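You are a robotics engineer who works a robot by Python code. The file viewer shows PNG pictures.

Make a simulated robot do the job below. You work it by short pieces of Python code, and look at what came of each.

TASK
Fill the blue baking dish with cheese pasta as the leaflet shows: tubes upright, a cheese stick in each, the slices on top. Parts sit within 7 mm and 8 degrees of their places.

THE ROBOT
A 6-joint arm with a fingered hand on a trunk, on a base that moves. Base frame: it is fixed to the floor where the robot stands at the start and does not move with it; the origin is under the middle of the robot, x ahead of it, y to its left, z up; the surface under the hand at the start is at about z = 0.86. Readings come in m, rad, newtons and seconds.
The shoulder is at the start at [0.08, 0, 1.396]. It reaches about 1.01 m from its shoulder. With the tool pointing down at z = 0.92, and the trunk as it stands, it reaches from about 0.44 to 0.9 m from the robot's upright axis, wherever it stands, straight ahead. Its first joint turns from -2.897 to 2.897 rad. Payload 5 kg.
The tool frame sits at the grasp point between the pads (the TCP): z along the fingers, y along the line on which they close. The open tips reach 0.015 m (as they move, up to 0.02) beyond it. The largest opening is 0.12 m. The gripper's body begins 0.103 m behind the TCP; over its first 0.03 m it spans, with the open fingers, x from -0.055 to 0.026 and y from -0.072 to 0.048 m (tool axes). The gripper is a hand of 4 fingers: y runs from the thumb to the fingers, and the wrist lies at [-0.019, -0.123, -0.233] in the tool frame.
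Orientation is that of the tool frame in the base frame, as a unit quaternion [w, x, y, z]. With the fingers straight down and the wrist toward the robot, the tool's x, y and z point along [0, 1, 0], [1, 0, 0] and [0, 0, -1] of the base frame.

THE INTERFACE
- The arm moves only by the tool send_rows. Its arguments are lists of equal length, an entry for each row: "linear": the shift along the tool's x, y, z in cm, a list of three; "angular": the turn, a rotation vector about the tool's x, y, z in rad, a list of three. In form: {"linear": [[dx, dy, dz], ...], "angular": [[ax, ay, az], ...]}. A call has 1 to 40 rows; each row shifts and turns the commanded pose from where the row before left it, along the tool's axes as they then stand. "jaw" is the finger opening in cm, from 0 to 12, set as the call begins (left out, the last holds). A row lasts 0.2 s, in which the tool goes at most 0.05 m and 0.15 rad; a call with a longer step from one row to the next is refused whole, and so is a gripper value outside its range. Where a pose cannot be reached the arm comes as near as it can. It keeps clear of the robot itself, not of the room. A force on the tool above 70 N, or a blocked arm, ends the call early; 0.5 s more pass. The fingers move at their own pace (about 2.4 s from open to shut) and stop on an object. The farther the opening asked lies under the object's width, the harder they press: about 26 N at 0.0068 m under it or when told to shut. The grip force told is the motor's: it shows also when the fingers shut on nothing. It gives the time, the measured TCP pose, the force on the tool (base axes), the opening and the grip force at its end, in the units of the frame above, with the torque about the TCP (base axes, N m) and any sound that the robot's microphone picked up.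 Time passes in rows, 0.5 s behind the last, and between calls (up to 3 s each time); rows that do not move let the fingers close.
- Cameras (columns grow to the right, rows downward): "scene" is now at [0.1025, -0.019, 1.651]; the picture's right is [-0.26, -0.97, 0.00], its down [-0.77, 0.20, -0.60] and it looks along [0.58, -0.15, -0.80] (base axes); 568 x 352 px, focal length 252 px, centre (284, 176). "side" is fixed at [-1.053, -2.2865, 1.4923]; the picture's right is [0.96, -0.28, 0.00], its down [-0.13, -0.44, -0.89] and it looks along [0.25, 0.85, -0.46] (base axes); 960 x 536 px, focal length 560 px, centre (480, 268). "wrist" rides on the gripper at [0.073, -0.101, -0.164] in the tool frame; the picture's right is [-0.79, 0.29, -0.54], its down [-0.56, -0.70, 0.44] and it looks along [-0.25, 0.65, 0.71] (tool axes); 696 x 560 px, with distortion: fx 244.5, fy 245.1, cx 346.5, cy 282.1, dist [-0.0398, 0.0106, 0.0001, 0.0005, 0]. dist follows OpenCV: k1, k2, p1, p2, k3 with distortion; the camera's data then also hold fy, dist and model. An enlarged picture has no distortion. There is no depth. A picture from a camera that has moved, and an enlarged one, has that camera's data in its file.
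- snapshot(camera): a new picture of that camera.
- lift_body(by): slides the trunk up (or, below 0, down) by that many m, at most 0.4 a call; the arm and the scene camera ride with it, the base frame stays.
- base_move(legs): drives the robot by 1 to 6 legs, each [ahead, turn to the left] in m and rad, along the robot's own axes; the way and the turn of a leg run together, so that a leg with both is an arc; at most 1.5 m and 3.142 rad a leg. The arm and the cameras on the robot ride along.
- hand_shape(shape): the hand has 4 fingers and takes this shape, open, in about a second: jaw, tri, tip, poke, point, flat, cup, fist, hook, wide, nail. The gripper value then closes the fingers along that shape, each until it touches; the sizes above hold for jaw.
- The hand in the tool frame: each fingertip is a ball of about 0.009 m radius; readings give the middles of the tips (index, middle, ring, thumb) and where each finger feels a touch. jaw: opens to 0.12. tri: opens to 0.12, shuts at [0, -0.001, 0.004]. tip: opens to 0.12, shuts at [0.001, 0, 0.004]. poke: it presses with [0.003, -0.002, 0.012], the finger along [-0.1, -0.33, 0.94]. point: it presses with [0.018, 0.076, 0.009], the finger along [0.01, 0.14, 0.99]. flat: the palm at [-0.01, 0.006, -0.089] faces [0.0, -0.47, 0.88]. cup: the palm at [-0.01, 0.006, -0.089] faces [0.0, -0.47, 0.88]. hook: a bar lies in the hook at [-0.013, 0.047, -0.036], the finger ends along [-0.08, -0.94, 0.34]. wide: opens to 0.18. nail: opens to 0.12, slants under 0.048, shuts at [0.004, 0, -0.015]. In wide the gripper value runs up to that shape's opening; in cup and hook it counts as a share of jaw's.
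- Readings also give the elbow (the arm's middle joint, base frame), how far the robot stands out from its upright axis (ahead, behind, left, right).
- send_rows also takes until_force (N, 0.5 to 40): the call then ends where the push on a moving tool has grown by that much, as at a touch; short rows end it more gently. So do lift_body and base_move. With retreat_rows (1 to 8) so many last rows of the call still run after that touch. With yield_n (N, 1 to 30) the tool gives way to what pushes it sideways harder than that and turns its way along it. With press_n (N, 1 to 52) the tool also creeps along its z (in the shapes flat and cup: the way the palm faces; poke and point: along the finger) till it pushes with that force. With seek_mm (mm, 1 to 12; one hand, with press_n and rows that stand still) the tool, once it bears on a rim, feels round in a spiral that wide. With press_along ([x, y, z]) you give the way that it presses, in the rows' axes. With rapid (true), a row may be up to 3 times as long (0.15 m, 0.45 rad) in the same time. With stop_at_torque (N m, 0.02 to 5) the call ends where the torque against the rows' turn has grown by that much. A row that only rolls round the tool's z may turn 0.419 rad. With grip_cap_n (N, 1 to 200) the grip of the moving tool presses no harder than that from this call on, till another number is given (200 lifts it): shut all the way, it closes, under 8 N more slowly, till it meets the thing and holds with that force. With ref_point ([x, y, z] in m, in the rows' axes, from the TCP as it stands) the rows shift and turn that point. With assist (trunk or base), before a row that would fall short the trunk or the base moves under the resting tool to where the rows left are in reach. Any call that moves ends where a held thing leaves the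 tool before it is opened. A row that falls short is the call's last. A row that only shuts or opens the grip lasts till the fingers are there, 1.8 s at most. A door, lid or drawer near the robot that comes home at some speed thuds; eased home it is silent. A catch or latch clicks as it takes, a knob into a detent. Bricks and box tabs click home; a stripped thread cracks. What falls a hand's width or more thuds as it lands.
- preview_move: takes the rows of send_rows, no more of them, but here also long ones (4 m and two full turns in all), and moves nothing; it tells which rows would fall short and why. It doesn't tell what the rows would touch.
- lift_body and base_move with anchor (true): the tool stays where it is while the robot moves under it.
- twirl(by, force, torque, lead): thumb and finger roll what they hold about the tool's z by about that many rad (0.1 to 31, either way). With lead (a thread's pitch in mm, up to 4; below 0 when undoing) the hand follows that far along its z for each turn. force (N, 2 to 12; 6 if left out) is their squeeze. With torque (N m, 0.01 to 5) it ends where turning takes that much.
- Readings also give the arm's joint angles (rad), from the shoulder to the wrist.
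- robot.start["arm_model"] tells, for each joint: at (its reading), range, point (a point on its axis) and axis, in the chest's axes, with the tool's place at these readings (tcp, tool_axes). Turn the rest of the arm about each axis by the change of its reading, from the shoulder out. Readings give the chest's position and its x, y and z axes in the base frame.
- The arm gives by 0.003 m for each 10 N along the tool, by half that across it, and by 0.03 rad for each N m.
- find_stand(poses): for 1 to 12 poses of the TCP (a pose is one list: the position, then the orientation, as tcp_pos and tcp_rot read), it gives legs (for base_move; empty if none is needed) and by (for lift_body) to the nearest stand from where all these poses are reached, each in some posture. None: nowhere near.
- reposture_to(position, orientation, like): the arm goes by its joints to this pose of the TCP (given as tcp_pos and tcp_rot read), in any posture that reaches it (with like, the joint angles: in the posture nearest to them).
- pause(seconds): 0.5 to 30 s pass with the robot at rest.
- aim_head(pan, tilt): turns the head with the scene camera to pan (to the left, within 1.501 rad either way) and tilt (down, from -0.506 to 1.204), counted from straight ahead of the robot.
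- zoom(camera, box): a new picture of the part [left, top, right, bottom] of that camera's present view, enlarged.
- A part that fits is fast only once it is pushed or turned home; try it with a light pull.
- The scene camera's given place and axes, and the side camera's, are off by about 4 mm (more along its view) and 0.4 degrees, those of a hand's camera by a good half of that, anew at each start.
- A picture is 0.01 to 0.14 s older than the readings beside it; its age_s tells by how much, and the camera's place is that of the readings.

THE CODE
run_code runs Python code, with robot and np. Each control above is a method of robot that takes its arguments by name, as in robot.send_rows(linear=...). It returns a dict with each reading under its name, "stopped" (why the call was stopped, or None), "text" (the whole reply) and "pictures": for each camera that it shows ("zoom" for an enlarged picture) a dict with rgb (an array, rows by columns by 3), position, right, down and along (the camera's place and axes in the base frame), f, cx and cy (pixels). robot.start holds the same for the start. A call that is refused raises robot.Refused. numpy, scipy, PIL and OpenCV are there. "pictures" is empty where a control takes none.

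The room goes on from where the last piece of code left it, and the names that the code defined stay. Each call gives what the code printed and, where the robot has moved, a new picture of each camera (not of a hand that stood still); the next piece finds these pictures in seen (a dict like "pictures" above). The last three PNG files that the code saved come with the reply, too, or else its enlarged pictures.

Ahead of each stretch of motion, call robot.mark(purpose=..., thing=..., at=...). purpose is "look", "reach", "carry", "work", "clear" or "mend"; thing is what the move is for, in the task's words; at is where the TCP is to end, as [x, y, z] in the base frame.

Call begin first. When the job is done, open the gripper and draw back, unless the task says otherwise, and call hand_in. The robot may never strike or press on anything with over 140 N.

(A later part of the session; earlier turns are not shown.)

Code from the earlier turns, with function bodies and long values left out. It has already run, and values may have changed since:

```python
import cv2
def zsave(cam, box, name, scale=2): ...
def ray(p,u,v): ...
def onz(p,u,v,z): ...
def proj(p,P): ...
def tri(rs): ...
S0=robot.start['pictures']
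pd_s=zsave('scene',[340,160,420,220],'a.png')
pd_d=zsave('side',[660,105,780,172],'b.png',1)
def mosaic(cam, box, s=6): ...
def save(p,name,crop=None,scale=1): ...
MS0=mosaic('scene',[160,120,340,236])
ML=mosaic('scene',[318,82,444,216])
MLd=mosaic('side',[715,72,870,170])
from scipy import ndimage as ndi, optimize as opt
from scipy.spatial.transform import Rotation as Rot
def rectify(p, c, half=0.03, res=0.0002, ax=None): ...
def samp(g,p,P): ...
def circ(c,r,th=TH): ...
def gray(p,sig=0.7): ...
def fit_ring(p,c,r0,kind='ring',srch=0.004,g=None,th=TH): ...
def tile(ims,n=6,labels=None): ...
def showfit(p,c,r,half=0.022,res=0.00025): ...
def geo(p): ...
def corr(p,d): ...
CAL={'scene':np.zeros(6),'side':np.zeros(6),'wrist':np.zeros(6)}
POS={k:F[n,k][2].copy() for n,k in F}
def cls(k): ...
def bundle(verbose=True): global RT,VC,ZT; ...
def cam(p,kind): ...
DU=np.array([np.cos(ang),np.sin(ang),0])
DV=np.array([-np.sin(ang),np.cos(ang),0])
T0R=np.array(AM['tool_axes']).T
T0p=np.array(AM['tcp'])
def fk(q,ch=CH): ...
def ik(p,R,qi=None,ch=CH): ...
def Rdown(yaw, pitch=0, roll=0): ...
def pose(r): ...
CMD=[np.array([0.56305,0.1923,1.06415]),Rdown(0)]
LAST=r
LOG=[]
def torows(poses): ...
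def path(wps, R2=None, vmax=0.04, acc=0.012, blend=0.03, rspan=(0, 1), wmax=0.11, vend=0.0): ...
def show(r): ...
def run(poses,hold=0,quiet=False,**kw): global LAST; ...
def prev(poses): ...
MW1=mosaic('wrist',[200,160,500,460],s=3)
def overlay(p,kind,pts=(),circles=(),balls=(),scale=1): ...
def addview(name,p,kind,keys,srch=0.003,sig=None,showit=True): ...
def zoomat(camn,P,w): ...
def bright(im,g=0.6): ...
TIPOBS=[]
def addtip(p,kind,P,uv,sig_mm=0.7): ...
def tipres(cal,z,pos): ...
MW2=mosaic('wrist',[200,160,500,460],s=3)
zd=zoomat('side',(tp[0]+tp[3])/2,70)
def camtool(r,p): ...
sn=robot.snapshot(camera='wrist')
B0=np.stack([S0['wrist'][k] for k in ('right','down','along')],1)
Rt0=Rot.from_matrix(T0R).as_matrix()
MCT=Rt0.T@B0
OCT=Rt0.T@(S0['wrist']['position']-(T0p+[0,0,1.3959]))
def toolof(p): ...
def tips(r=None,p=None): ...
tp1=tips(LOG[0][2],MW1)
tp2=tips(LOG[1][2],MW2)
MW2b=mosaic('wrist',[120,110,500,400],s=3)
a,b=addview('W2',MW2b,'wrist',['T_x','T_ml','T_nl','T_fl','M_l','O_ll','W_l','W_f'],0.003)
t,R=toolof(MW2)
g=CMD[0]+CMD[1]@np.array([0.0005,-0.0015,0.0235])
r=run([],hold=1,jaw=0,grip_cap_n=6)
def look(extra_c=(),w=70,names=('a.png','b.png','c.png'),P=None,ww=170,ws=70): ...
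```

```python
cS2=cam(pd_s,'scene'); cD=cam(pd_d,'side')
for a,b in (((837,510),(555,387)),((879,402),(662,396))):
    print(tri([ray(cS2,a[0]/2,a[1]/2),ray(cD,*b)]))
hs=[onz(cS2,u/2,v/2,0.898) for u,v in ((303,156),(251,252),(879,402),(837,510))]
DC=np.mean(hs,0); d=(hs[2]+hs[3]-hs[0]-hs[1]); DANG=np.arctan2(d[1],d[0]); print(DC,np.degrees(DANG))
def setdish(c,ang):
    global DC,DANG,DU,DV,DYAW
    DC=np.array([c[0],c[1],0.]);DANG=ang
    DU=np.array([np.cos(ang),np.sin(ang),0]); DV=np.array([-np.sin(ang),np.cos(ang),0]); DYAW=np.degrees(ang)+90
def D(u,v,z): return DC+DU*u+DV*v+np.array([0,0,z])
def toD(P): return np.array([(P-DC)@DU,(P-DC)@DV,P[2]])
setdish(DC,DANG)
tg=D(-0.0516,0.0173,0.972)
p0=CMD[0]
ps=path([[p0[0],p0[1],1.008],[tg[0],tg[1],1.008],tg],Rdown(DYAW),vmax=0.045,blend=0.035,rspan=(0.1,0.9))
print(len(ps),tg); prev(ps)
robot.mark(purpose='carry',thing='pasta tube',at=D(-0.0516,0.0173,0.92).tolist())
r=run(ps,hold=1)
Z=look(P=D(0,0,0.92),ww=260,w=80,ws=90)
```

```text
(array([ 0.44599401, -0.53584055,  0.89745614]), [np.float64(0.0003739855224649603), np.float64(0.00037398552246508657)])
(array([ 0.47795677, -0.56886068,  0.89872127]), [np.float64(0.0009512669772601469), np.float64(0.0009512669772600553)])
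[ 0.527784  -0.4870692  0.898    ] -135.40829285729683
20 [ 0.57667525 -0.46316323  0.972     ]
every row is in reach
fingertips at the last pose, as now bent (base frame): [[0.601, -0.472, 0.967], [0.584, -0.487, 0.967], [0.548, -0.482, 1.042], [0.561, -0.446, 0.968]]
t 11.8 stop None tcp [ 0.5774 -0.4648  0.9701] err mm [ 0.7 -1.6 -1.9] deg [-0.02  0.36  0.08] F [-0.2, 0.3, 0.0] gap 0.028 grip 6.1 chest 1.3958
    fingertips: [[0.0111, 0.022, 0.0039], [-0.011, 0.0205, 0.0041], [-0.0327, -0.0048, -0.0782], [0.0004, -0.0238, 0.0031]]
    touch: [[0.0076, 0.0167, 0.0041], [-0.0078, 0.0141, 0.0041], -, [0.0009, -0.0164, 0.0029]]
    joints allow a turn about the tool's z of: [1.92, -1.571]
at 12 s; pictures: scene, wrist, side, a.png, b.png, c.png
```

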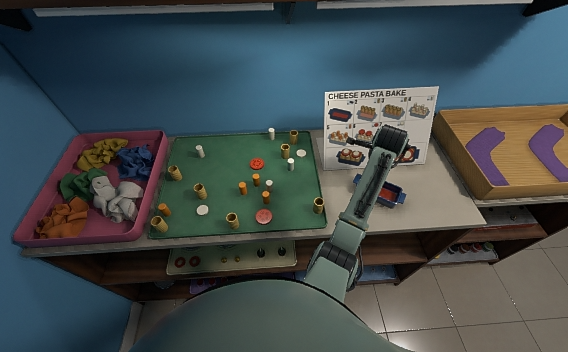

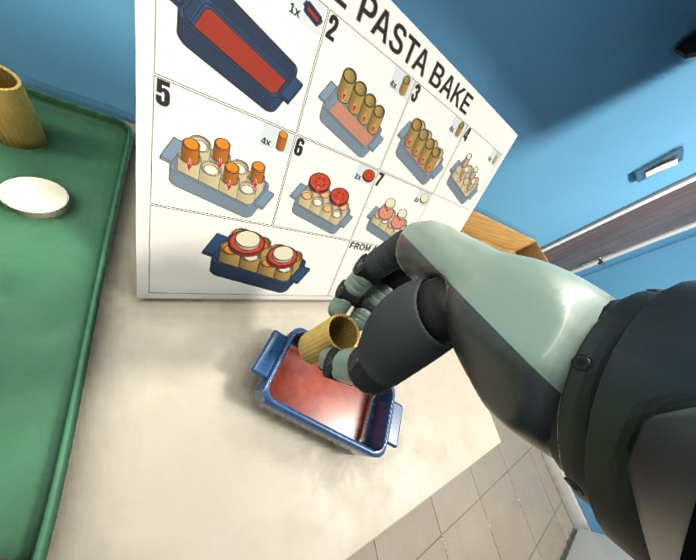

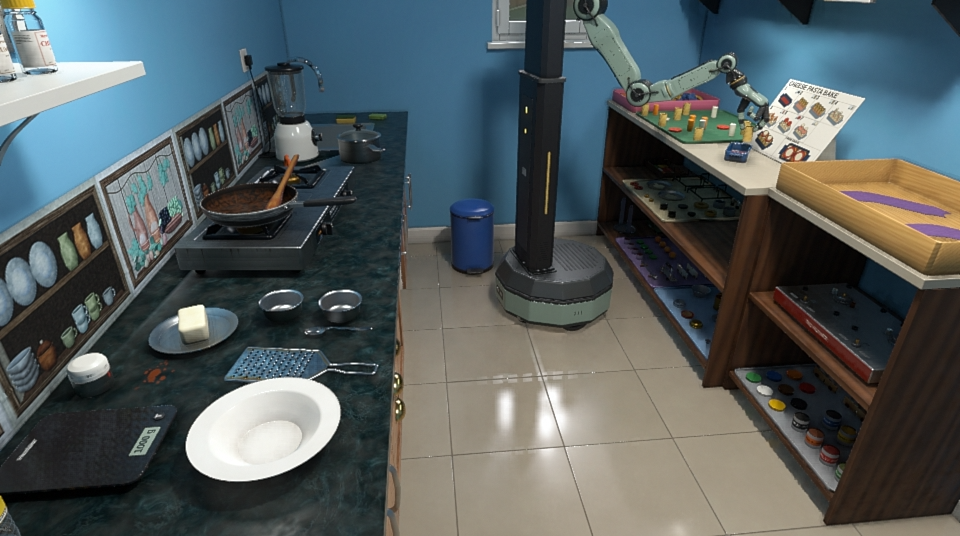

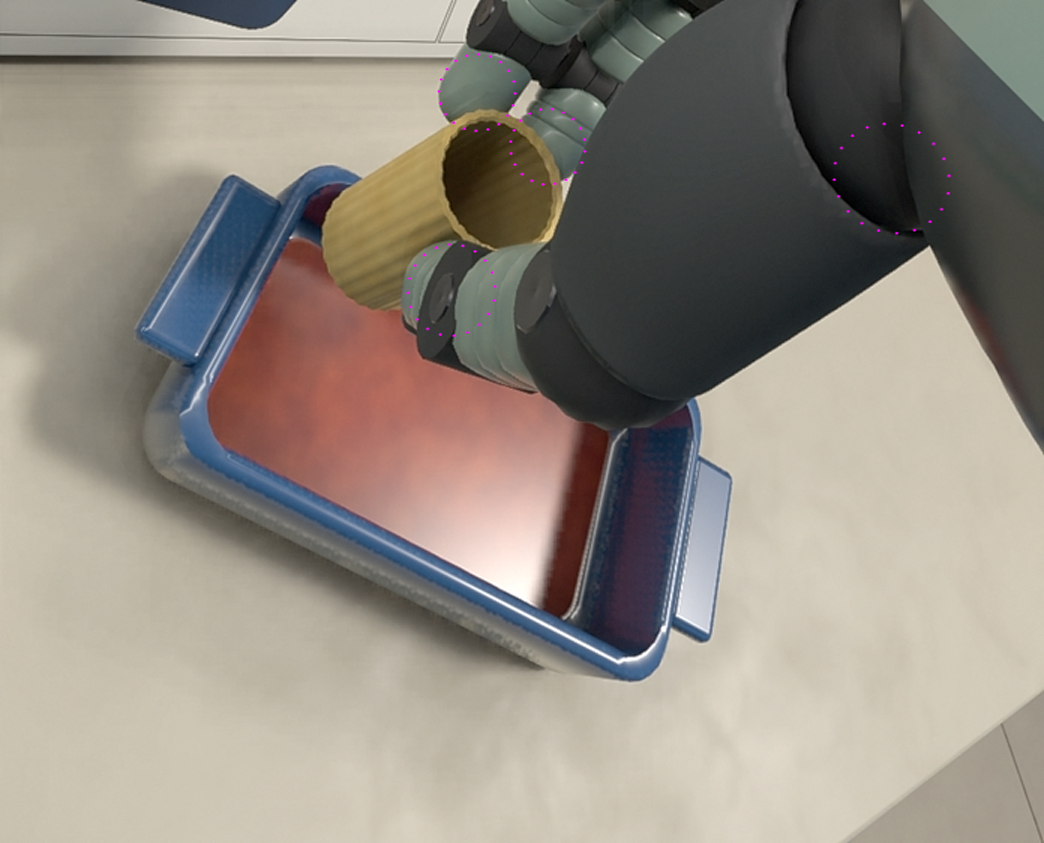

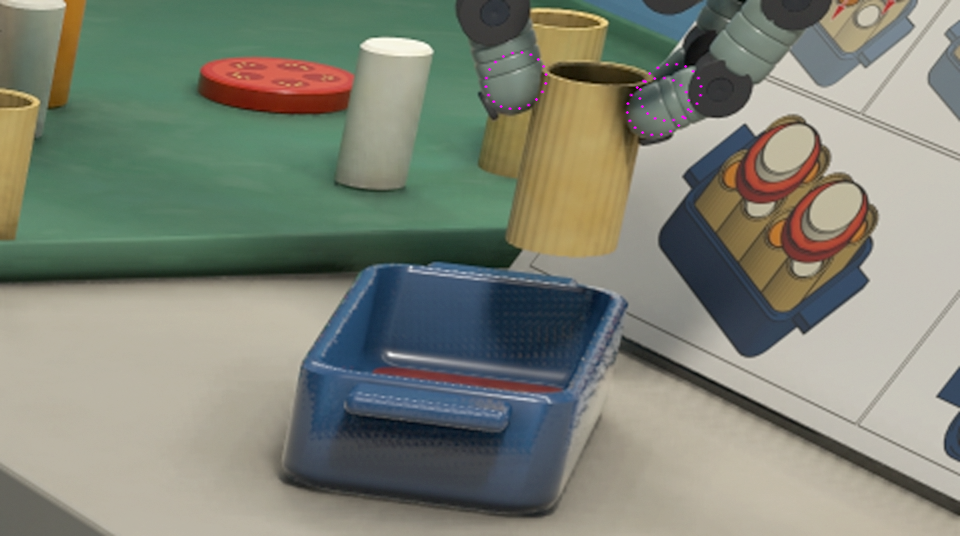

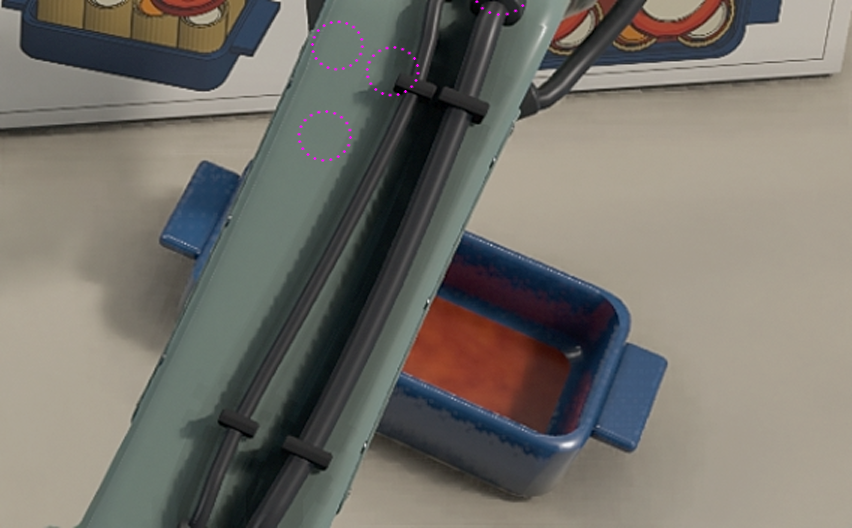

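```python
MW3=mosaic('wrist',[240,290,420,470],s=6); ZD3=Z['side']
def rrect(L,W,rc,z,n=8,step=0.006):
    pts=[]
    for (sx,sy,a0) in ((1,1,0),(-1,1,90),(-1,-1,180),(1,-1,270)):
        for a in np.radians(np.linspace(a0,a0+90,n)): pts.append((sx*(L/2-rc)+rc*np.cos(a),sy*(W/2-rc)+rc*np.sin(a),z))
    return np.array(pts)
def grid(im,half,res,step=0.01):
    im=im.copy(); hx,hy=half
    for u in np.arange(-round(hx/step),round(hx/step)+1)*step:
        for v in np.arange(-round(hy/step),round(hy/step)+1)*step:
            cv2.circle(im,(int(round((u+hx)/res)),int(round((v+hy)/res))),2 if abs(u)<1e-6 or abs(v)<1e-6 else 1,(255,255,0),-1)
    return im
for p,k,nm in ((MW3,'wrist','a.png'),(pd_s,'scene','b.png')):
    save(grid(rectify(cam(p,k),D(0,0,0.900),(0.11,0.07),0.0002,(DU,-DV)),(0.11,0.07),0.0002),nm)
save(MW3,'c.png')
```

```text
at 12 s; pictures: a.png, b.png, c.png
```

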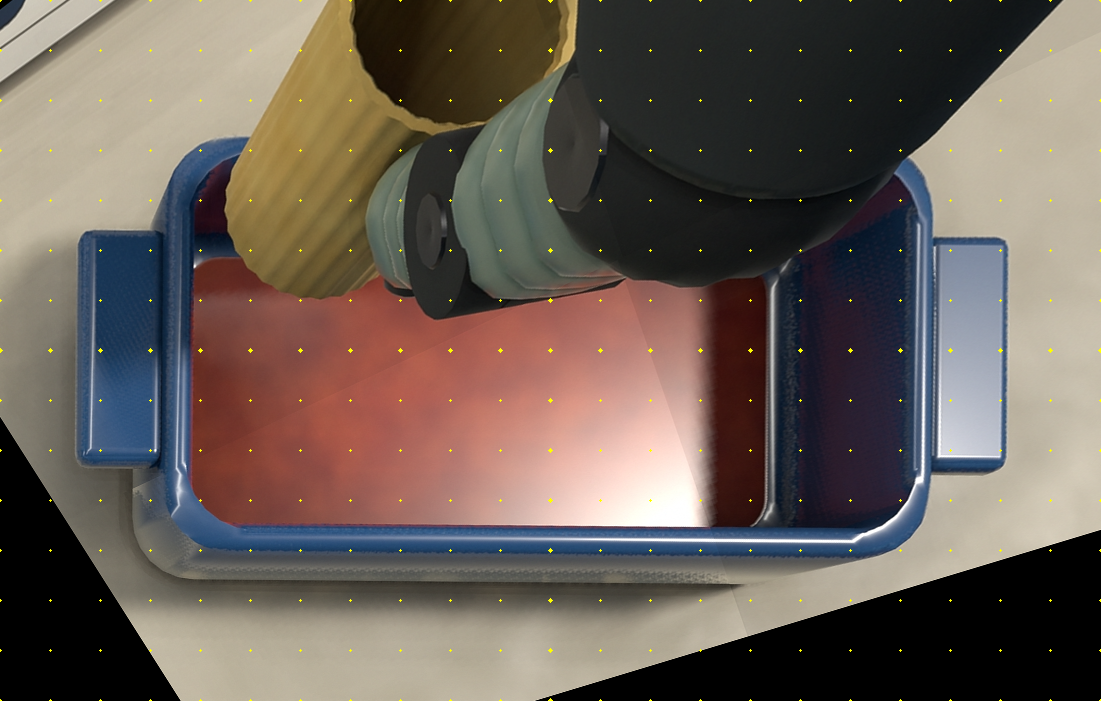

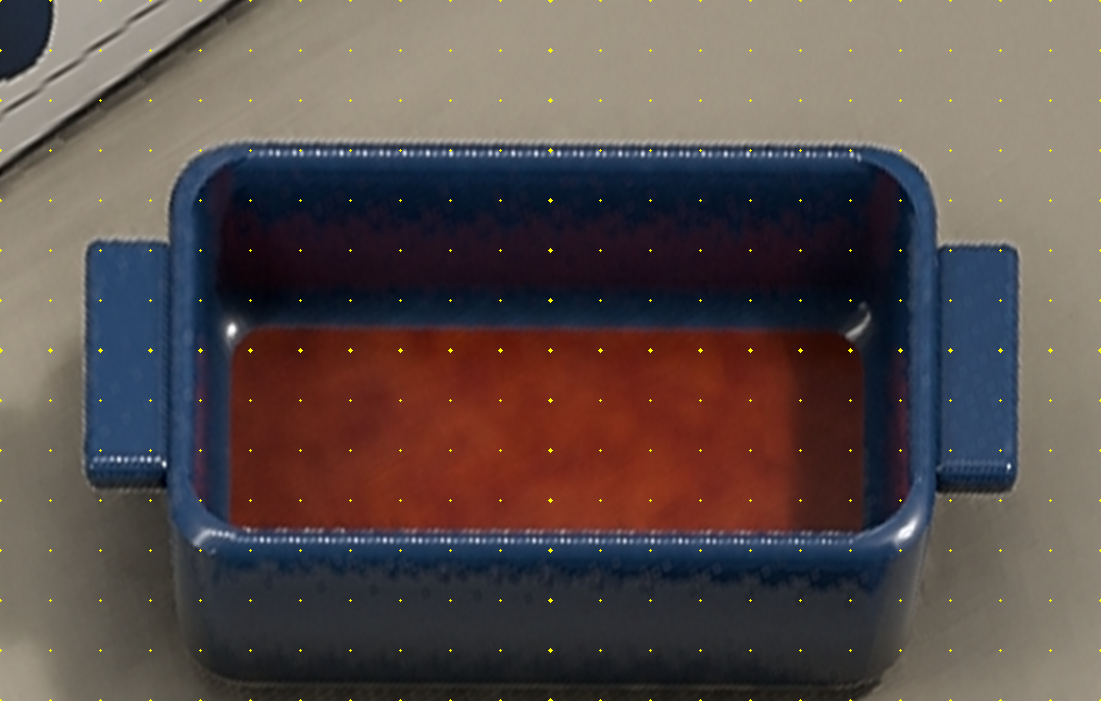

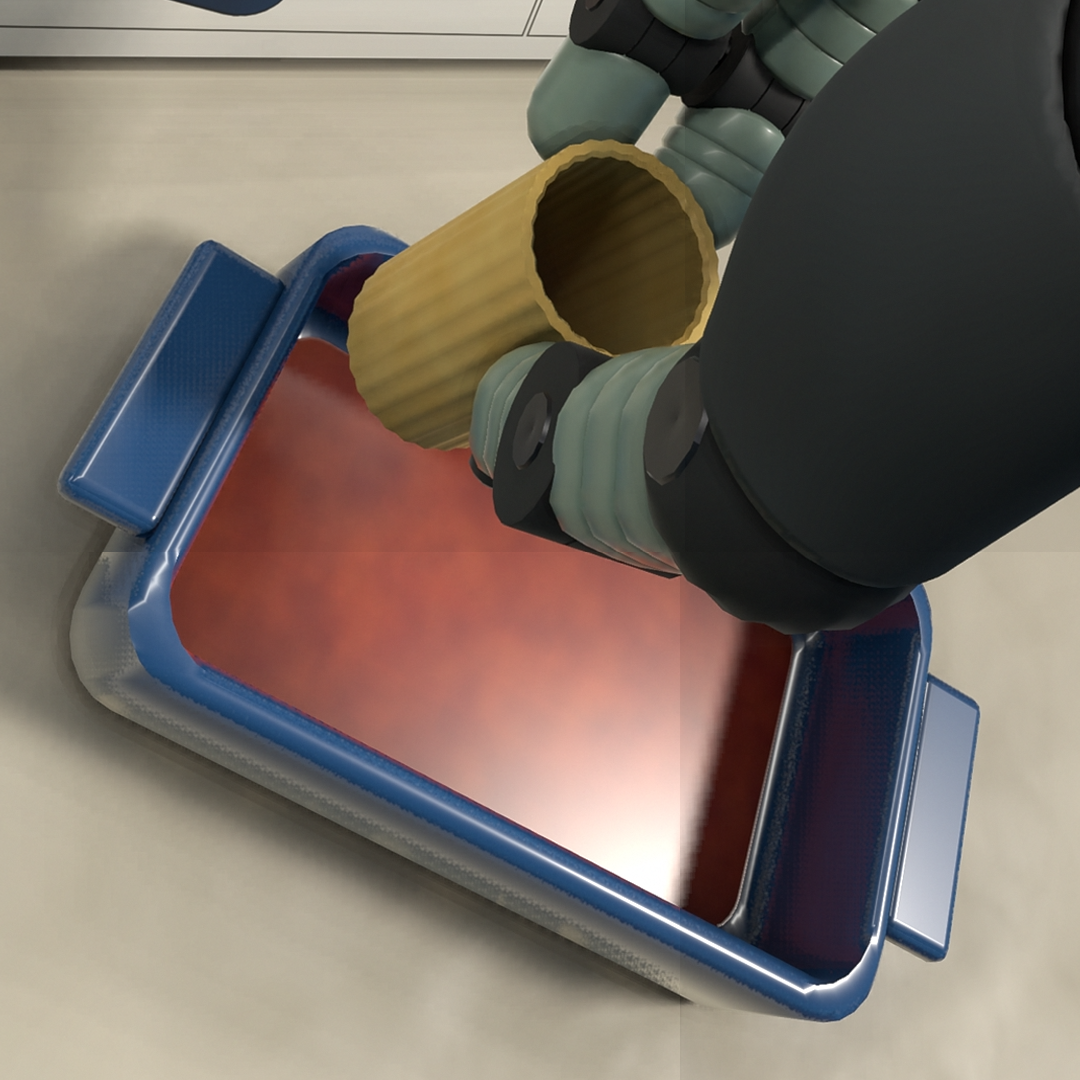

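```python
setdish(D(0.0002,0.0007,0),DANG-np.radians(0.4))
def yellow(p,sig=1.0):
    a=p['rgb'].astype(float)+8
    return ndi.gaussian_filter(np.log(a[...,1]/a[...,2])-0.0*np.log(a[...,0]/a[...,1]),sig)
def edge_pts(q,g,P,N,rng=0.0025,sign=None,n=41):
    # strongest colour edge along normals N through points P; returns offsets and strengths
    s=np.linspace(-rng,rng,n); Q=P[:,None,:]+s[None,:,None]*N[:,None,:]
    prof=np.stack([samp(gg,q,Q) for gg in g],-1)
    d=np.linalg.norm(np.gradient(prof,axis=1),axis=-1)
    i=np.clip(d.argmax(1),1,n-2); k=np.arange(len(P))
    y0,y1,y2=d[k,i-1],d[k,i],d[k,i+1]; off=np.clip(0.5*(y0-y2)/(y0-2*y1+y2-1e-9),-1,1)
    return s[i]+off*(s[1]-s[0]),y1
def chans(p,sig=1.0):
    a=np.log(p['rgb'].astype(float)+12); m=a.mean(-1)
    return [ndi.gaussian_filter(x,sig) for x in (0.5*m,a[...,0]-a[...,1],a[...,1]-a[...,2])]
def fit_foot(q,g,c,rad,half=75,rng=0.0025):
    # arc of the foot that faces the camera
    c=np.array(c,float); d=q['position']-c; a0=np.arctan2(d[1],d[0])
    th=a0+np.radians(np.linspace(-half,half,51)); N=np.stack([np.cos(th),np.sin(th),0*th],1)
    for rg in (rng,0.0012):
        o,w=edge_pts(q,g,c+rad*N,N,rg); E=c+(rad+o)[:,None]*N
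        s=opt.least_squares(lambda v:(np.linalg.norm(E[:,:2]-v,axis=1)-rad)*1000,c[:2],loss='cauchy',f_scale=0.3); c[:2]=s.x
    return c,np.median(np.abs(s.fun))
def held_tube(p,H=0.056,RO=0.0167,dz=-0.0025,draw='a.png'):
    q=cam(p,'wrist'); t,R=toolof(p)
    c,rr,sc=fit_ring(q,t+R@[0,0,dz],RT,'ring',0.0024)
    c2=q['position']+(c-q['position'])*RT/rr
    b,e=fit_foot(q,chans(p),c-[0,0,H],RO)
    print('top in tool',(R.T@(c-t)*1000).round(1),'r',round(rr*1000,2),'by scale',(R.T@(c2-t)*1000).round(1),'foot',(R.T@(b-t)*1000).round(1),'fit',round(sc,2),round(e,2))
    print('dish frame: top',(toD(c)*1000).round(1),'foot',(toD(b)*1000).round(1),'tool',(toD(t)*1000).round(1),'cmd',(toD(CMD[0])*1000).round(1),'read',(toD(pose(LAST)[0])*1000).round(1))
    if draw: save(overlay(p,'wrist',circles=[(c,rr),(b,RO)]),draw)
    return c,b
c,b=held_tube(MW3)
save(overlay(ZD3,'side',circles=[(c,RT),(b,0.0167)],pts=[D(*x) for x in rrect(0.1477,0.0786,0.0105,0.9005)]),'b.png',crop=(250,30,700,530),scale=2)
```

```text
top in tool [ 0.6  0.8 -2.5] r 15.35 by scale [-1.2  3.3  1.5] foot [ 1.6  0.6 53.5] fit 1.27 0.12
dish frame: top [-52.7  18.8 974.9] foot [-53.6  18.6 918.9] tool [-52.1  18.  972.4] cmd [-51.9  16.2 972. ] read [-51.3  17.9 970.1]
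at 12 s; pictures: a.png, b.png
```

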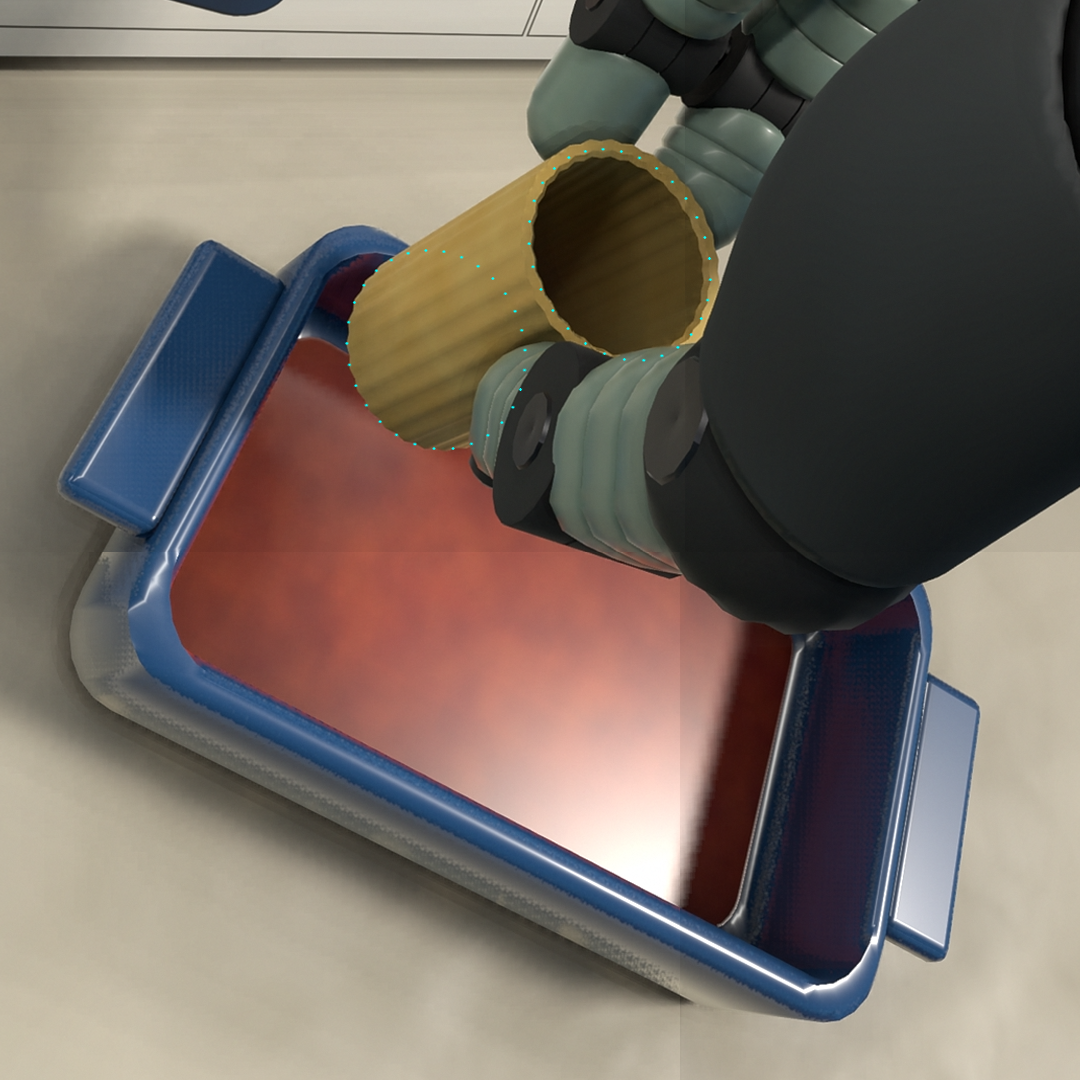

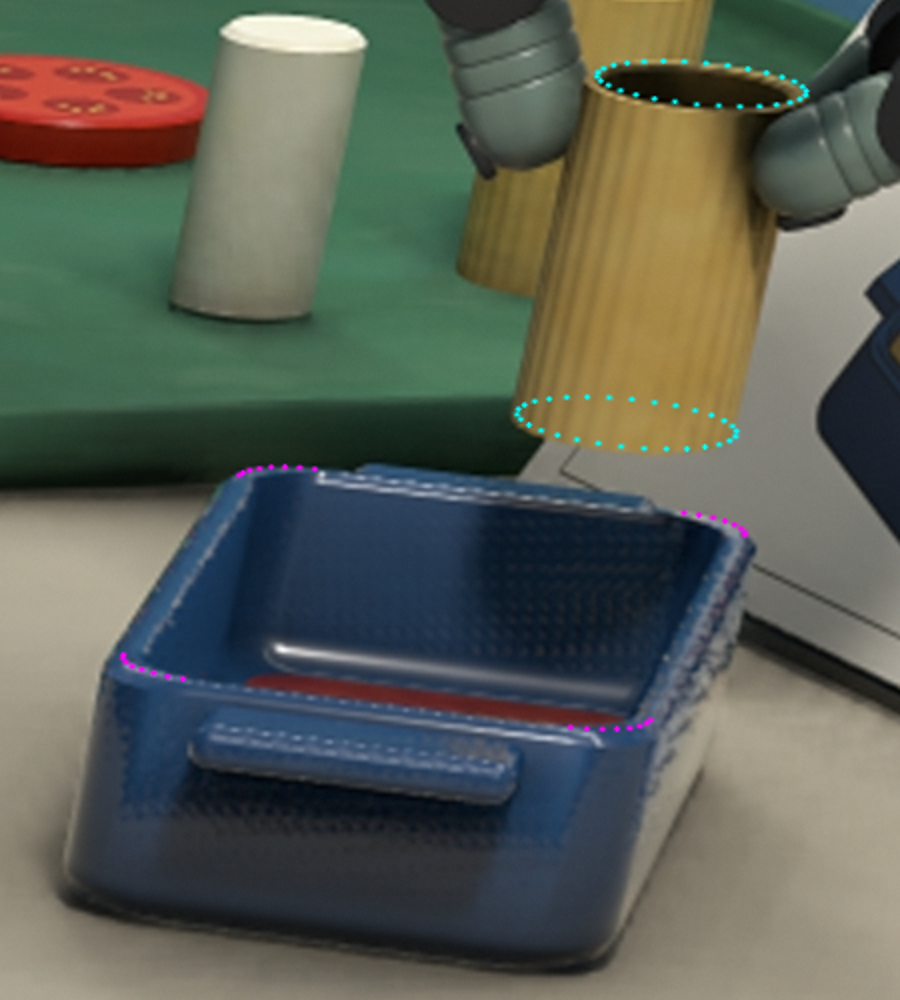

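```python
def lower(dxy,z1,z2,f=2.5,step=0.0012,fast=0.005,**kw):
    p=CMD[0]; a=p+DU*dxy[0]+DV*dxy[1]; R=CMD[1]
    n=max(1,int(np.ceil((p[2]-z1)/fast))); ps=[]
    for i in range(1,n+1):
        u=min(1,i/2); ps.append((np.r_[p[:2]+(a-p)[:2]*u,p[2]+(z1-p[2])*i/n],R))
    m=int(np.ceil((z1-z2)/step))
    ps+=[(np.r_[a[:2],z1+(z2-z1)*i/m],R) for i in range(1,m+1)]
    r=run(ps,until_force=f,**kw)
    if r['stopped']:
        CMD[1]=R; CMD[0]=np.r_[a[:2],CMD[0][2]]
    return r
r=lower((0.0007,-0.0004),0.926,0.915)
print(r['text'])
MW4=mosaic('wrist',[240,270,400,430],s=6)
c,b=held_tube(MW4)
zd=zoomat('side',D(0,0,0.9),60); save(overlay(zd,'side',circles=[(c,RT)]),'b.png')
```

```text
t 15.7 stop stopped in row 17: the force on the tool changed by as much as was asked; the commanded pose now lies on the row's line, as far along as the tool got tcp [ 0.5757 -0.4656  0.9203] err mm [-0.2 -2.2  5.3] deg [-0.02  0.36  0.08] F [-0.3, -0.7, 2.0] gap 0.0263 grip 5.9 chest 1.3958
    fingertips: [[0.0107, 0.0213, 0.0047], [-0.011, 0.0205, 0.0041], [-0.0327, -0.0048, -0.0782], [0.0004, -0.0238, 0.0031]]
    touch: [[0.0083, 0.0146, 0.0052], [-0.0074, 0.0142, 0.0034], -, [0.0007, -0.0157, 0.0032]]
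    joints allow a turn about the tool's z of: [1.745, -1.571]
    stopped in row 17: the force on the tool changed by as much as was asked; the commanded pose now lies on the row's line, as far along as the tool got
STOPPED; CMD set to measured
t: 15.7
tcp_pos: [0.5757, -0.4656, 0.9203]
tcp_rot: [-0.001, 0.925, 0.38, -0.003]
ft_force: [-0.3, -0.7, 2.0]
wrist_torque: [0.01, 0.05, 0.01]
finger_gap: 0.0263
grip_force: 5.9
shape: tri
fingertips: [[0.0107, 0.0213, 0.0047], [-0.011, 0.0205, 0.0041], [-0.0327, -0.0048, -0.0782], [0.0004, -0.0238, 0.0031]]
touch: [[0.0083, 0.0146, 0.0052], [-0.0074, 0.0142, 0.0034], -, [0.0007, -0.0157, 0.0032]]
joint angles: [0.778, 0.499, 0.0, 1.471, -0.012, -1.326, 0.012]
elbow: [0.2429, -0.16, 1.0577]
joints allow a turn about the tool's z of: [1.745, -1.571]
trunk travel left (down, up): [-0.675, 0.165]
robot x, y, heading: [-0.0011, -0.0024, 0.001]
stands out: [0.632, 0.296, 0.338, 0.534]
chest position: [-0.0002, 0.0009, 1.3958]
chest axes: [[1.0, 0.0, 0.0001], [0.0, 1.0, 0.0001], [-0.0001, -0.0001, 1.0]]
head pan, tilt: [-0.258, 0.925]
stopped in row 17: the force on the tool changed by as much as was asked; the commanded pose now lies on the row's line, as far along as the tool got
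top in tool [ 0.8  0.3 -2.5] r 15.65 by scale [ 0.5  0.8 -1.8] foot [ 2.   0.3 53.5] fit 1.24 0.51
dish frame: top [-50.5  16.6 923.9] foot [-51.5  16.5 867.9] tool [-49.7  16.3 921.4] cmd [-51.2  15.8 920.3] read [-49.5  17.3 920.3]
at 16 s; pictures: scene, wrist, side, a.png, b.png
```

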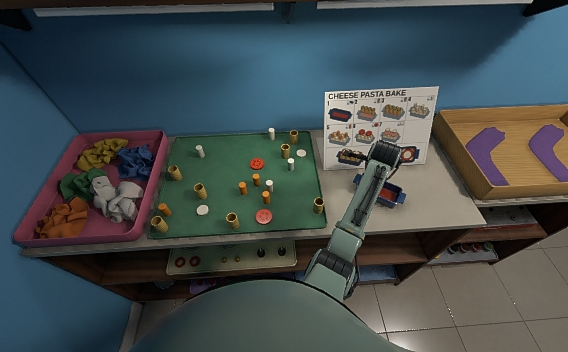

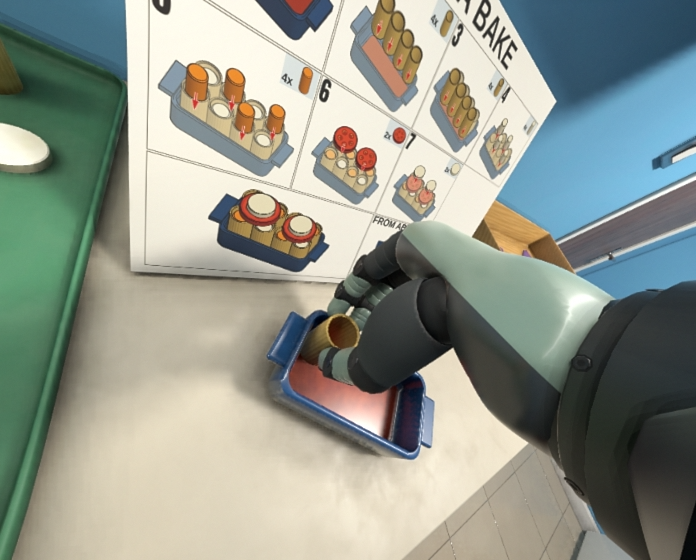

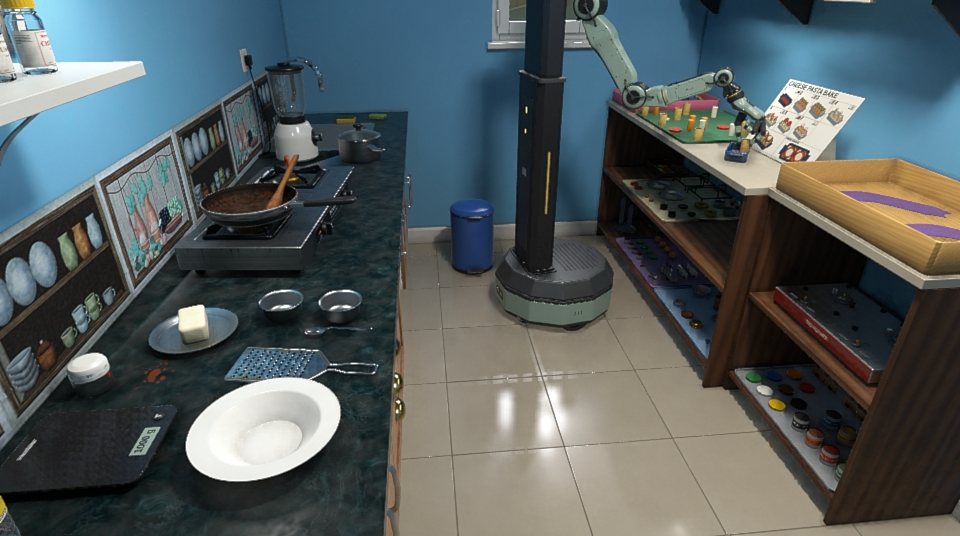

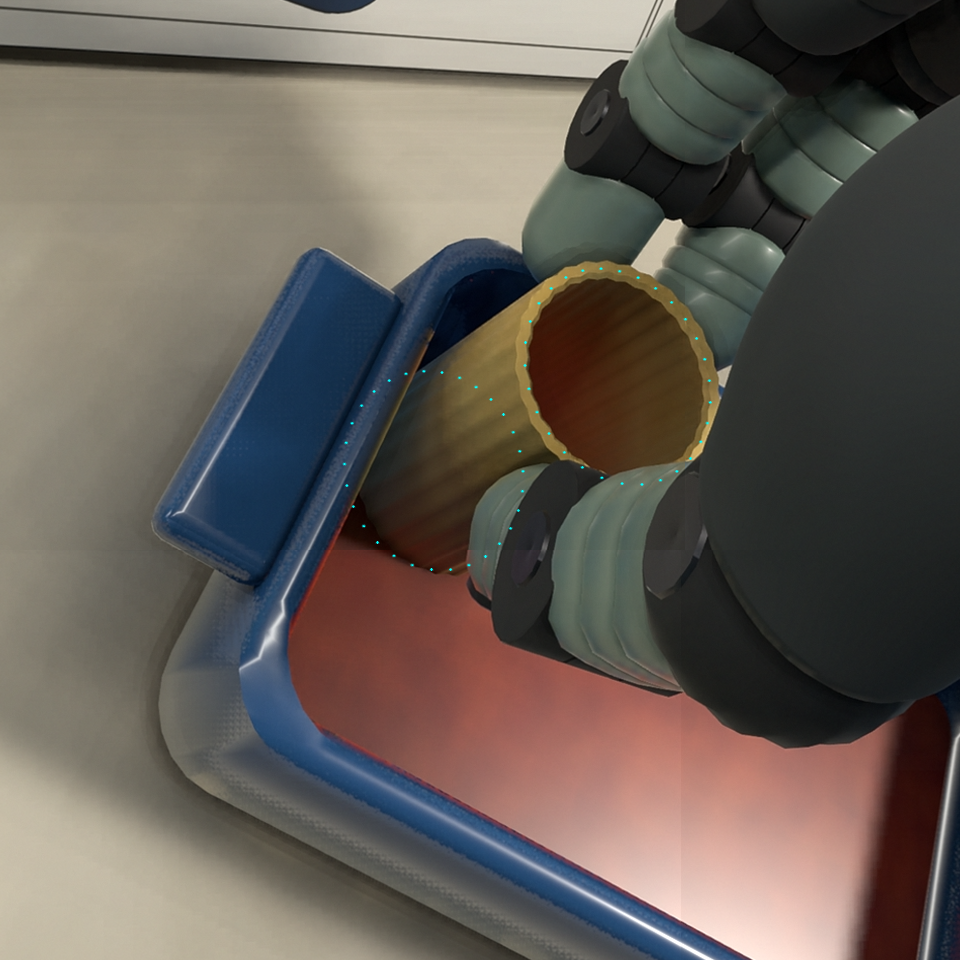

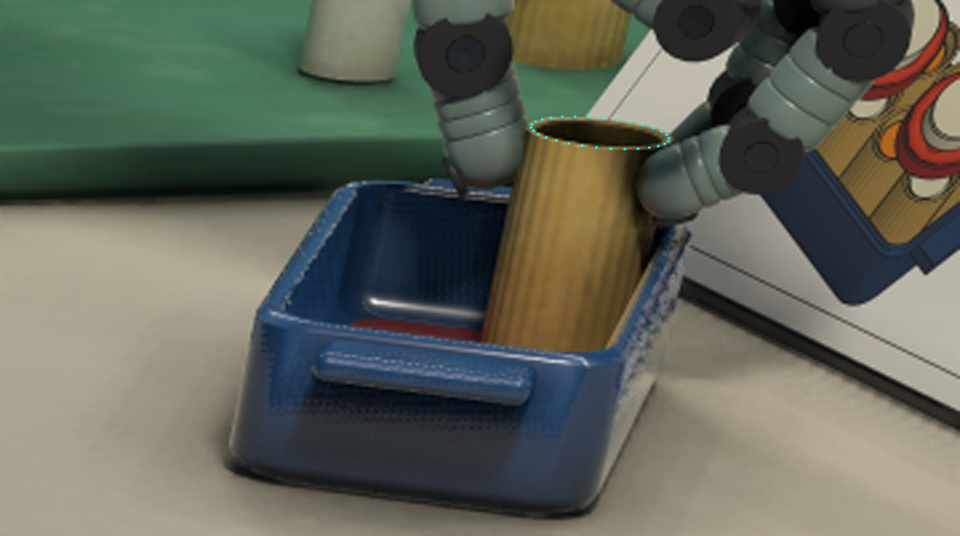

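```python
def dish_edges(p,verbose=True):
    q=cam(p,'wrist'); g=chans(p); out={}
    for nm,P,N in (('left',np.array([D(-0.0716,v,0.9) for v in np.linspace(-0.022,0.02,22)]),DU),('near',np.array([D(u,-0.0359,0.9) for u in np.linspace(-0.055,0.055,45)]),DV),
                   ('right',np.array([D(0.0762,v,0.9) for v in np.linspace(-0.03,-0.025,5)]),DU)):
        uv=proj(q,P); H,W=p['rgb'].shape[:2]; ok=(uv[:,0]>15)&(uv[:,0]<W-15)&(uv[:,1]>15)&(uv[:,1]<H-15)
        if ok.sum()<3: continue
        o,w=edge_pts(q,g,P[ok],np.tile(N,(ok.sum(),1)),0.003)
        out[nm]=np.median(o)
        if verbose: print(nm,(np.percentile(o,[10,50,90])*1000).round(2),(o[[0,-1]]*1000).round(1))
    return out
dish_edges(MW3); dish_edges(MW4)
save(grid(rectify(cam(MW4,'wrist'),D(0,0,0.900),(0.11,0.07),0.0002,(DU,-DV)),(0.11,0.07),0.0002),'a.png')
```

```text
left [-0.71 -0.58 -0.17] [-0.6 -2.4]
near [-1.94 -0.28  0.14] [-0.3 -3. ]
right [-0.75 -0.45 -0.19] [-0.8 -0.1]
left [-0.36  0.48  0.54] [-0.4  0.5]
near [-1.25 -1.21 -1.18] [-1.3 -0.7]
at 16 s; pictures: a.png
```

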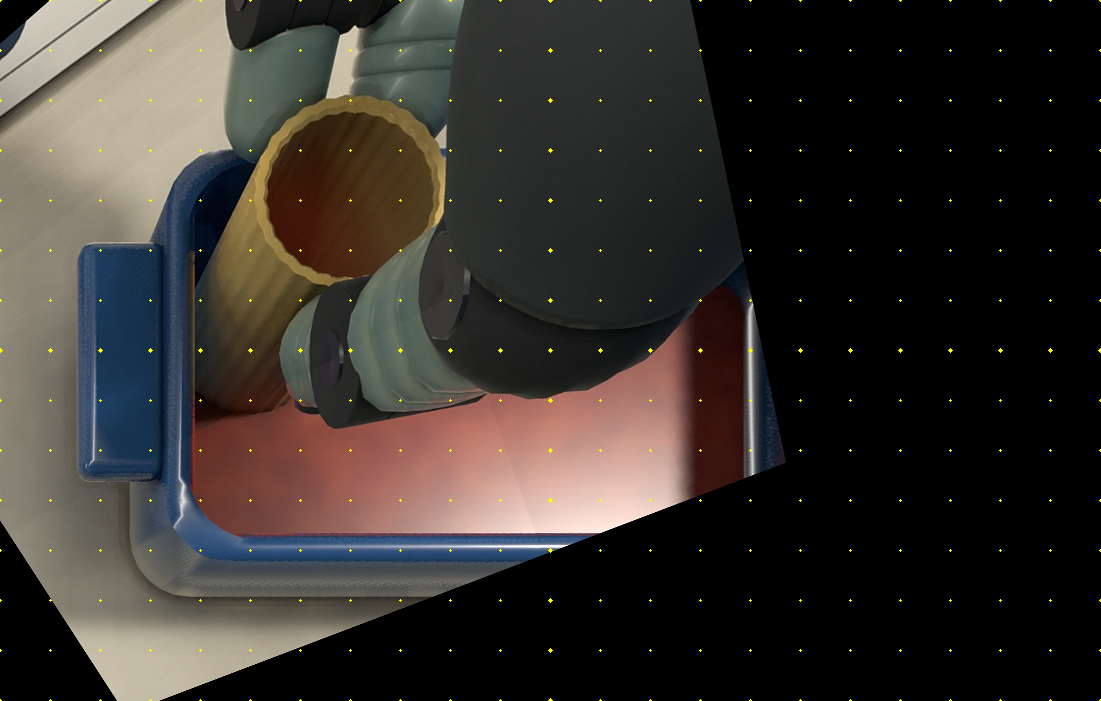

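```python
setdish(D(0.0002,-0.0004,0),DANG)
cs0=cam(MS0,'scene')
for uv in ((60,100),(950,58),(400,84)): print(onz(cs0,*uv,0.863))
cS=cam(ML,'scene'); cL=cam(MLd,'side')
LTL=tri([ray(cS,42.5,61),ray(cL,453,42.5)])[0]; LTR=tri([ray(cS,725.5,27.5),ray(cL,898,158)])[0]
LBL=onz(cS,33,533,0.863); LBR=onz(cS,640,492,0.863); print(LTL,LTR,LBL,LBR)
print(onz(cs0,935,106,0.863),onz(cs0,980,305,0.863))
```

```text
[1.03621409 0.27074807 0.863     ]
[ 0.91450036 -0.3909413   0.863     ]
[0.99041878 0.02205849 0.863     ]
[ 0.82514274 -0.35450859  1.1255017 ] [ 0.75407333 -0.76772814  1.12618985] [ 0.67865183 -0.33059561  0.863     ] [ 0.6090724  -0.74665005  0.863     ]
[ 0.86731679 -0.36262848  0.863     ] [ 0.67881876 -0.32994531  0.863     ]
at 16 s; pictures: none, as the robot has not moved
```

```python
t,R=toolof(MW4)
zd=mosaic('side',[690,40,790,165])
im=rectify(cam(zd,'side'),t+R@[0,-0.04,-0.12],(0.16,0.16),0.0004,(R[:,1],R[:,2]))
save(grid(im,(0.16,0.16),0.0004,0.02),'a.png')
zs=mosaic('scene',[335,120,430,215]); save(overlay(zs,'scene',pts=[t+R@np.array(x) for x in ([0.073,-0.101,-0.164],[-0.019,-0.123,-0.233],[0,0,0])],scale=1.5),'b.png')
```

```text
at 16 s; pictures: a.png, b.png
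```

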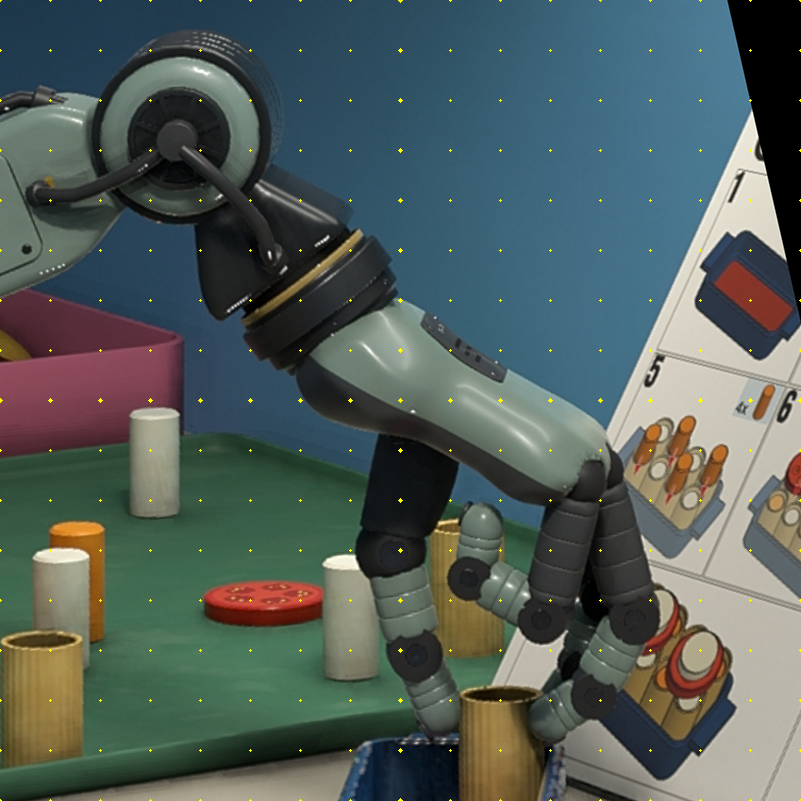

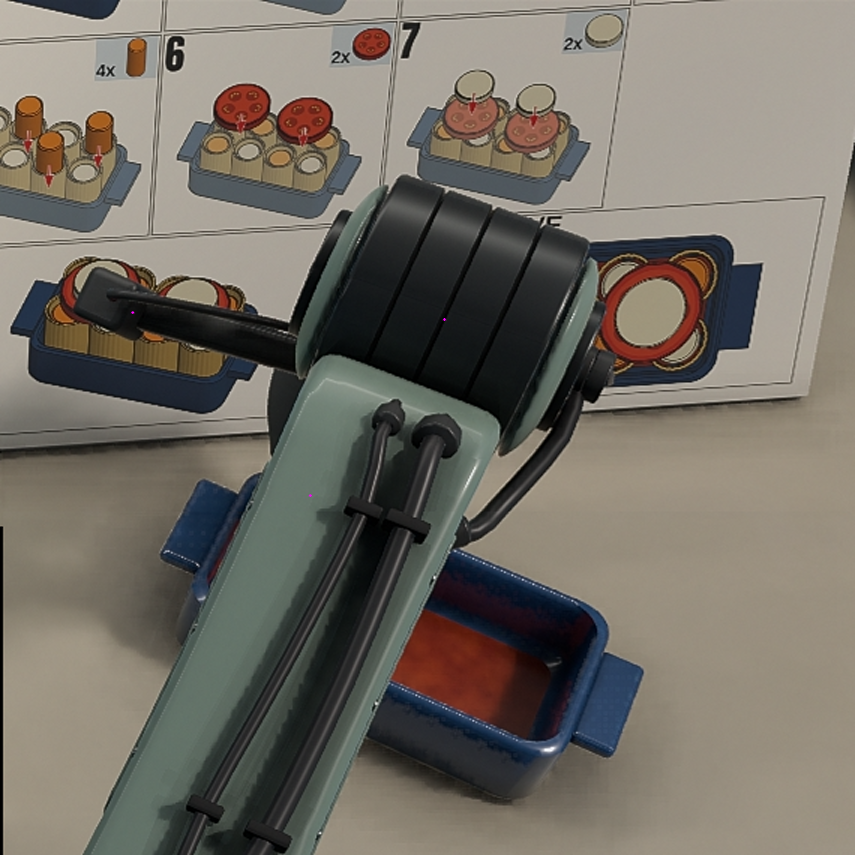

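```python
def hand_spheres(gap):
    h=gap/2; S=[]
    def chain(pts):
        for (a,ra),(b,rb) in zip(pts[:-1],pts[1:]):
            for u in np.linspace(0,1,4): S.append(np.r_[np.array(a)*(1-u)+np.array(b)*u,ra*(1-u)+rb*u])
    for x in (0.011,-0.011):
        chain([((x,h+0.008,0.004),0.0095),((x,h+0.025,-0.008),0.011),((x,0.054+0.65*(h-0.014),-0.038),0.011),((x*0.8-0.003,0.04,-0.095),0.015)])
    chain([((-0.033,-0.005,-0.075),0.009),((-0.033,-0.012,-0.055),0.011),((-0.033,0.016,-0.04),0.011),((-0.04,0.035,-0.095),0.018)])
    chain([((0,-h-0.009,0.003),0.0105),((0,-h-0.017,-0.02),0.012),((0,-0.044-0.3*(h-0.014),-0.062),0.014),((0.005,-0.03,-0.105),0.02)])
    for x in (0.005,-0.038): chain([((x,0.03,-0.1),0.022),((x,-0.06,-0.14),0.025)])
    chain([((-0.019,-0.075,-0.165),0.038),((-0.019,-0.123,-0.233),0.06)])
    chain([((0.03,-0.1,-0.18),0.012),((0.082,-0.105,-0.172),0.018)])
    return np.array(S)
WN=np.array([np.cos(np.radians(-10.4)),np.sin(np.radians(-10.4)),0]); WP=np.array([0.9904,0.022,0.863])
LN=np.cross(LBR-LBL,LTL-LBL); LN/=np.linalg.norm(LN); LN*=-np.sign(LN[0])
LE=(LBL-LBR)/np.linalg.norm(LBL-LBR)
RO={'T':0.0168,'W':0.0123,'O':0.0123,'R':0.028,'M':0.0198}
TRAY={k for k in POS if k not in ('T_nl2','T_x')}
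def clear(poses,gap,skip=(),held=None):
    S=hand_spheres(gap)
    if held: S=np.vstack([S,[[0,0,z,held[0]] for z in np.linspace(0,held[1],4)]])
    best={}
    pp=[poses[0]]
    for a,b in zip(poses[:-1],poses[1:]): pp+=[(a[0]*(1-u)+b[0]*u,b[1]) for u in (0.25,0.5,0.75,1)]
    for p,R in pp:
        C=p+S[:,:3]@R.T; rr=S[:,3]
        d={'wall':((WP-C)@WN-rr).min()}
        a=(C-LBL)@LN; e=(C-LBL)@LE; h=C[:,2]-1.126
        A=np.stack([a,e,h],1); d['leaflet']=(np.where(A.max(1)>0,np.linalg.norm(np.maximum(A,0),axis=1),A.max(1))-rr).min()
        for k in TRAY:
            if k in skip: continue
            A=np.stack([np.linalg.norm(C[:,:2]-POS[k][:2],axis=1)-RO[k[0]],C[:,2]-POS[k][2]],1)
            d[k]=(np.where(A.max(1)>0,np.linalg.norm(np.maximum(A,0),axis=1),A.max(1))-rr).min()
        for k,v in d.items(): best[k]=min(best.get(k,9),v)
    return {k:round(float(v)*1000) for k,v in sorted(best.items(),key=lambda x:x[1])[:3]}
for k,yaws in (('T_nl',(-30,-15,0)),('T_fl',(-30,-15)),('T_ml',(-45,-30)),('T_nm',(-45,-30)),('T_nr',(-45,)),('T_r',(-45,-30,-15)),('T_fr',(-55,-45,-30))):
    for y in yaws:
        P=POS[k]; print(k,y,clear([(P+[0,0,0.03],Rdown(y)),(P-[0,0,0.002],Rdown(y))],0.05,skip=(k,)),[round(ik(P+[0,0,dz],Rdown(y))[1],4) for dz in (0,0.08)])
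```

```text
T_nl -30 {'O_ll': -5, 'M_l': 86, 'T_ml': 90} [np.float64(0.0), np.float64(0.0)]
T_nl -15 {'O_ll': -3, 'M_l': 95, 'T_ml': 97} [np.float64(0.0), np.float64(0.0)]
T_nl 0 {'O_ll': -5, 'M_l': 103, 'T_ml': 108} [np.float64(0.0), np.float64(0.0)]
T_fl -30 {'W_l': 62, 'T_ml': 93, 'O_ll': 97} [np.float64(0.0), np.float64(0.0)]
T_fl -15 {'W_l': 66, 'T_ml': 94, 'O_ll': 94} [np.float64(0.0), np.float64(0.0)]
T_ml -45 {'M_l': 40, 'O_ll': 74, 'O_l': 97} [np.float64(0.0), np.float64(0.0)]
T_ml -30 {'M_l': 36, 'O_ll': 82, 'T_fl': 93} [np.float64(0.0), np.float64(0.0)]
T_nm -45 {'R_f': 52, 'O_l': 61, 'O_f': 67} [np.float64(0.0), np.float64(0.0018)]
T_nm -30 {'R_f': 57, 'O_l': 60, 'O_f': 73} [np.float64(0.0), np.float64(0.0)]
T_nr -45 {'leaflet': 139, 'R_f': 140, 'W_r': 154} [np.float64(0.0), np.float64(0.0)]
T_r -45 {'T_fr': 13, 'W_r': 32, 'M_r': 38} [np.float64(0.0), np.float64(0.0)]
T_r -30 {'T_fr': 12, 'W_r': 23, 'M_r': 42} [np.float64(0.0), np.float64(0.0)]
T_r -15 {'T_fr': 14, 'W_r': 16, 'M_r': 48} [np.float64(0.0), np.float64(0.0)]
T_fr -55 {'wall': 15, 'T_r': 27, 'leaflet': 32} [np.float64(0.0023), np.float64(0.0)]
T_fr -45 {'wall': 9, 'T_r': 25, 'leaflet': 32} [np.float64(0.0), np.float64(0.0)]
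T_fr -30 {'wall': 5, 'T_r': 25, 'leaflet': 35} [np.float64(0.0), np.float64(0.0)]
at 16 s; pictures: none, as the robot has not moved
```

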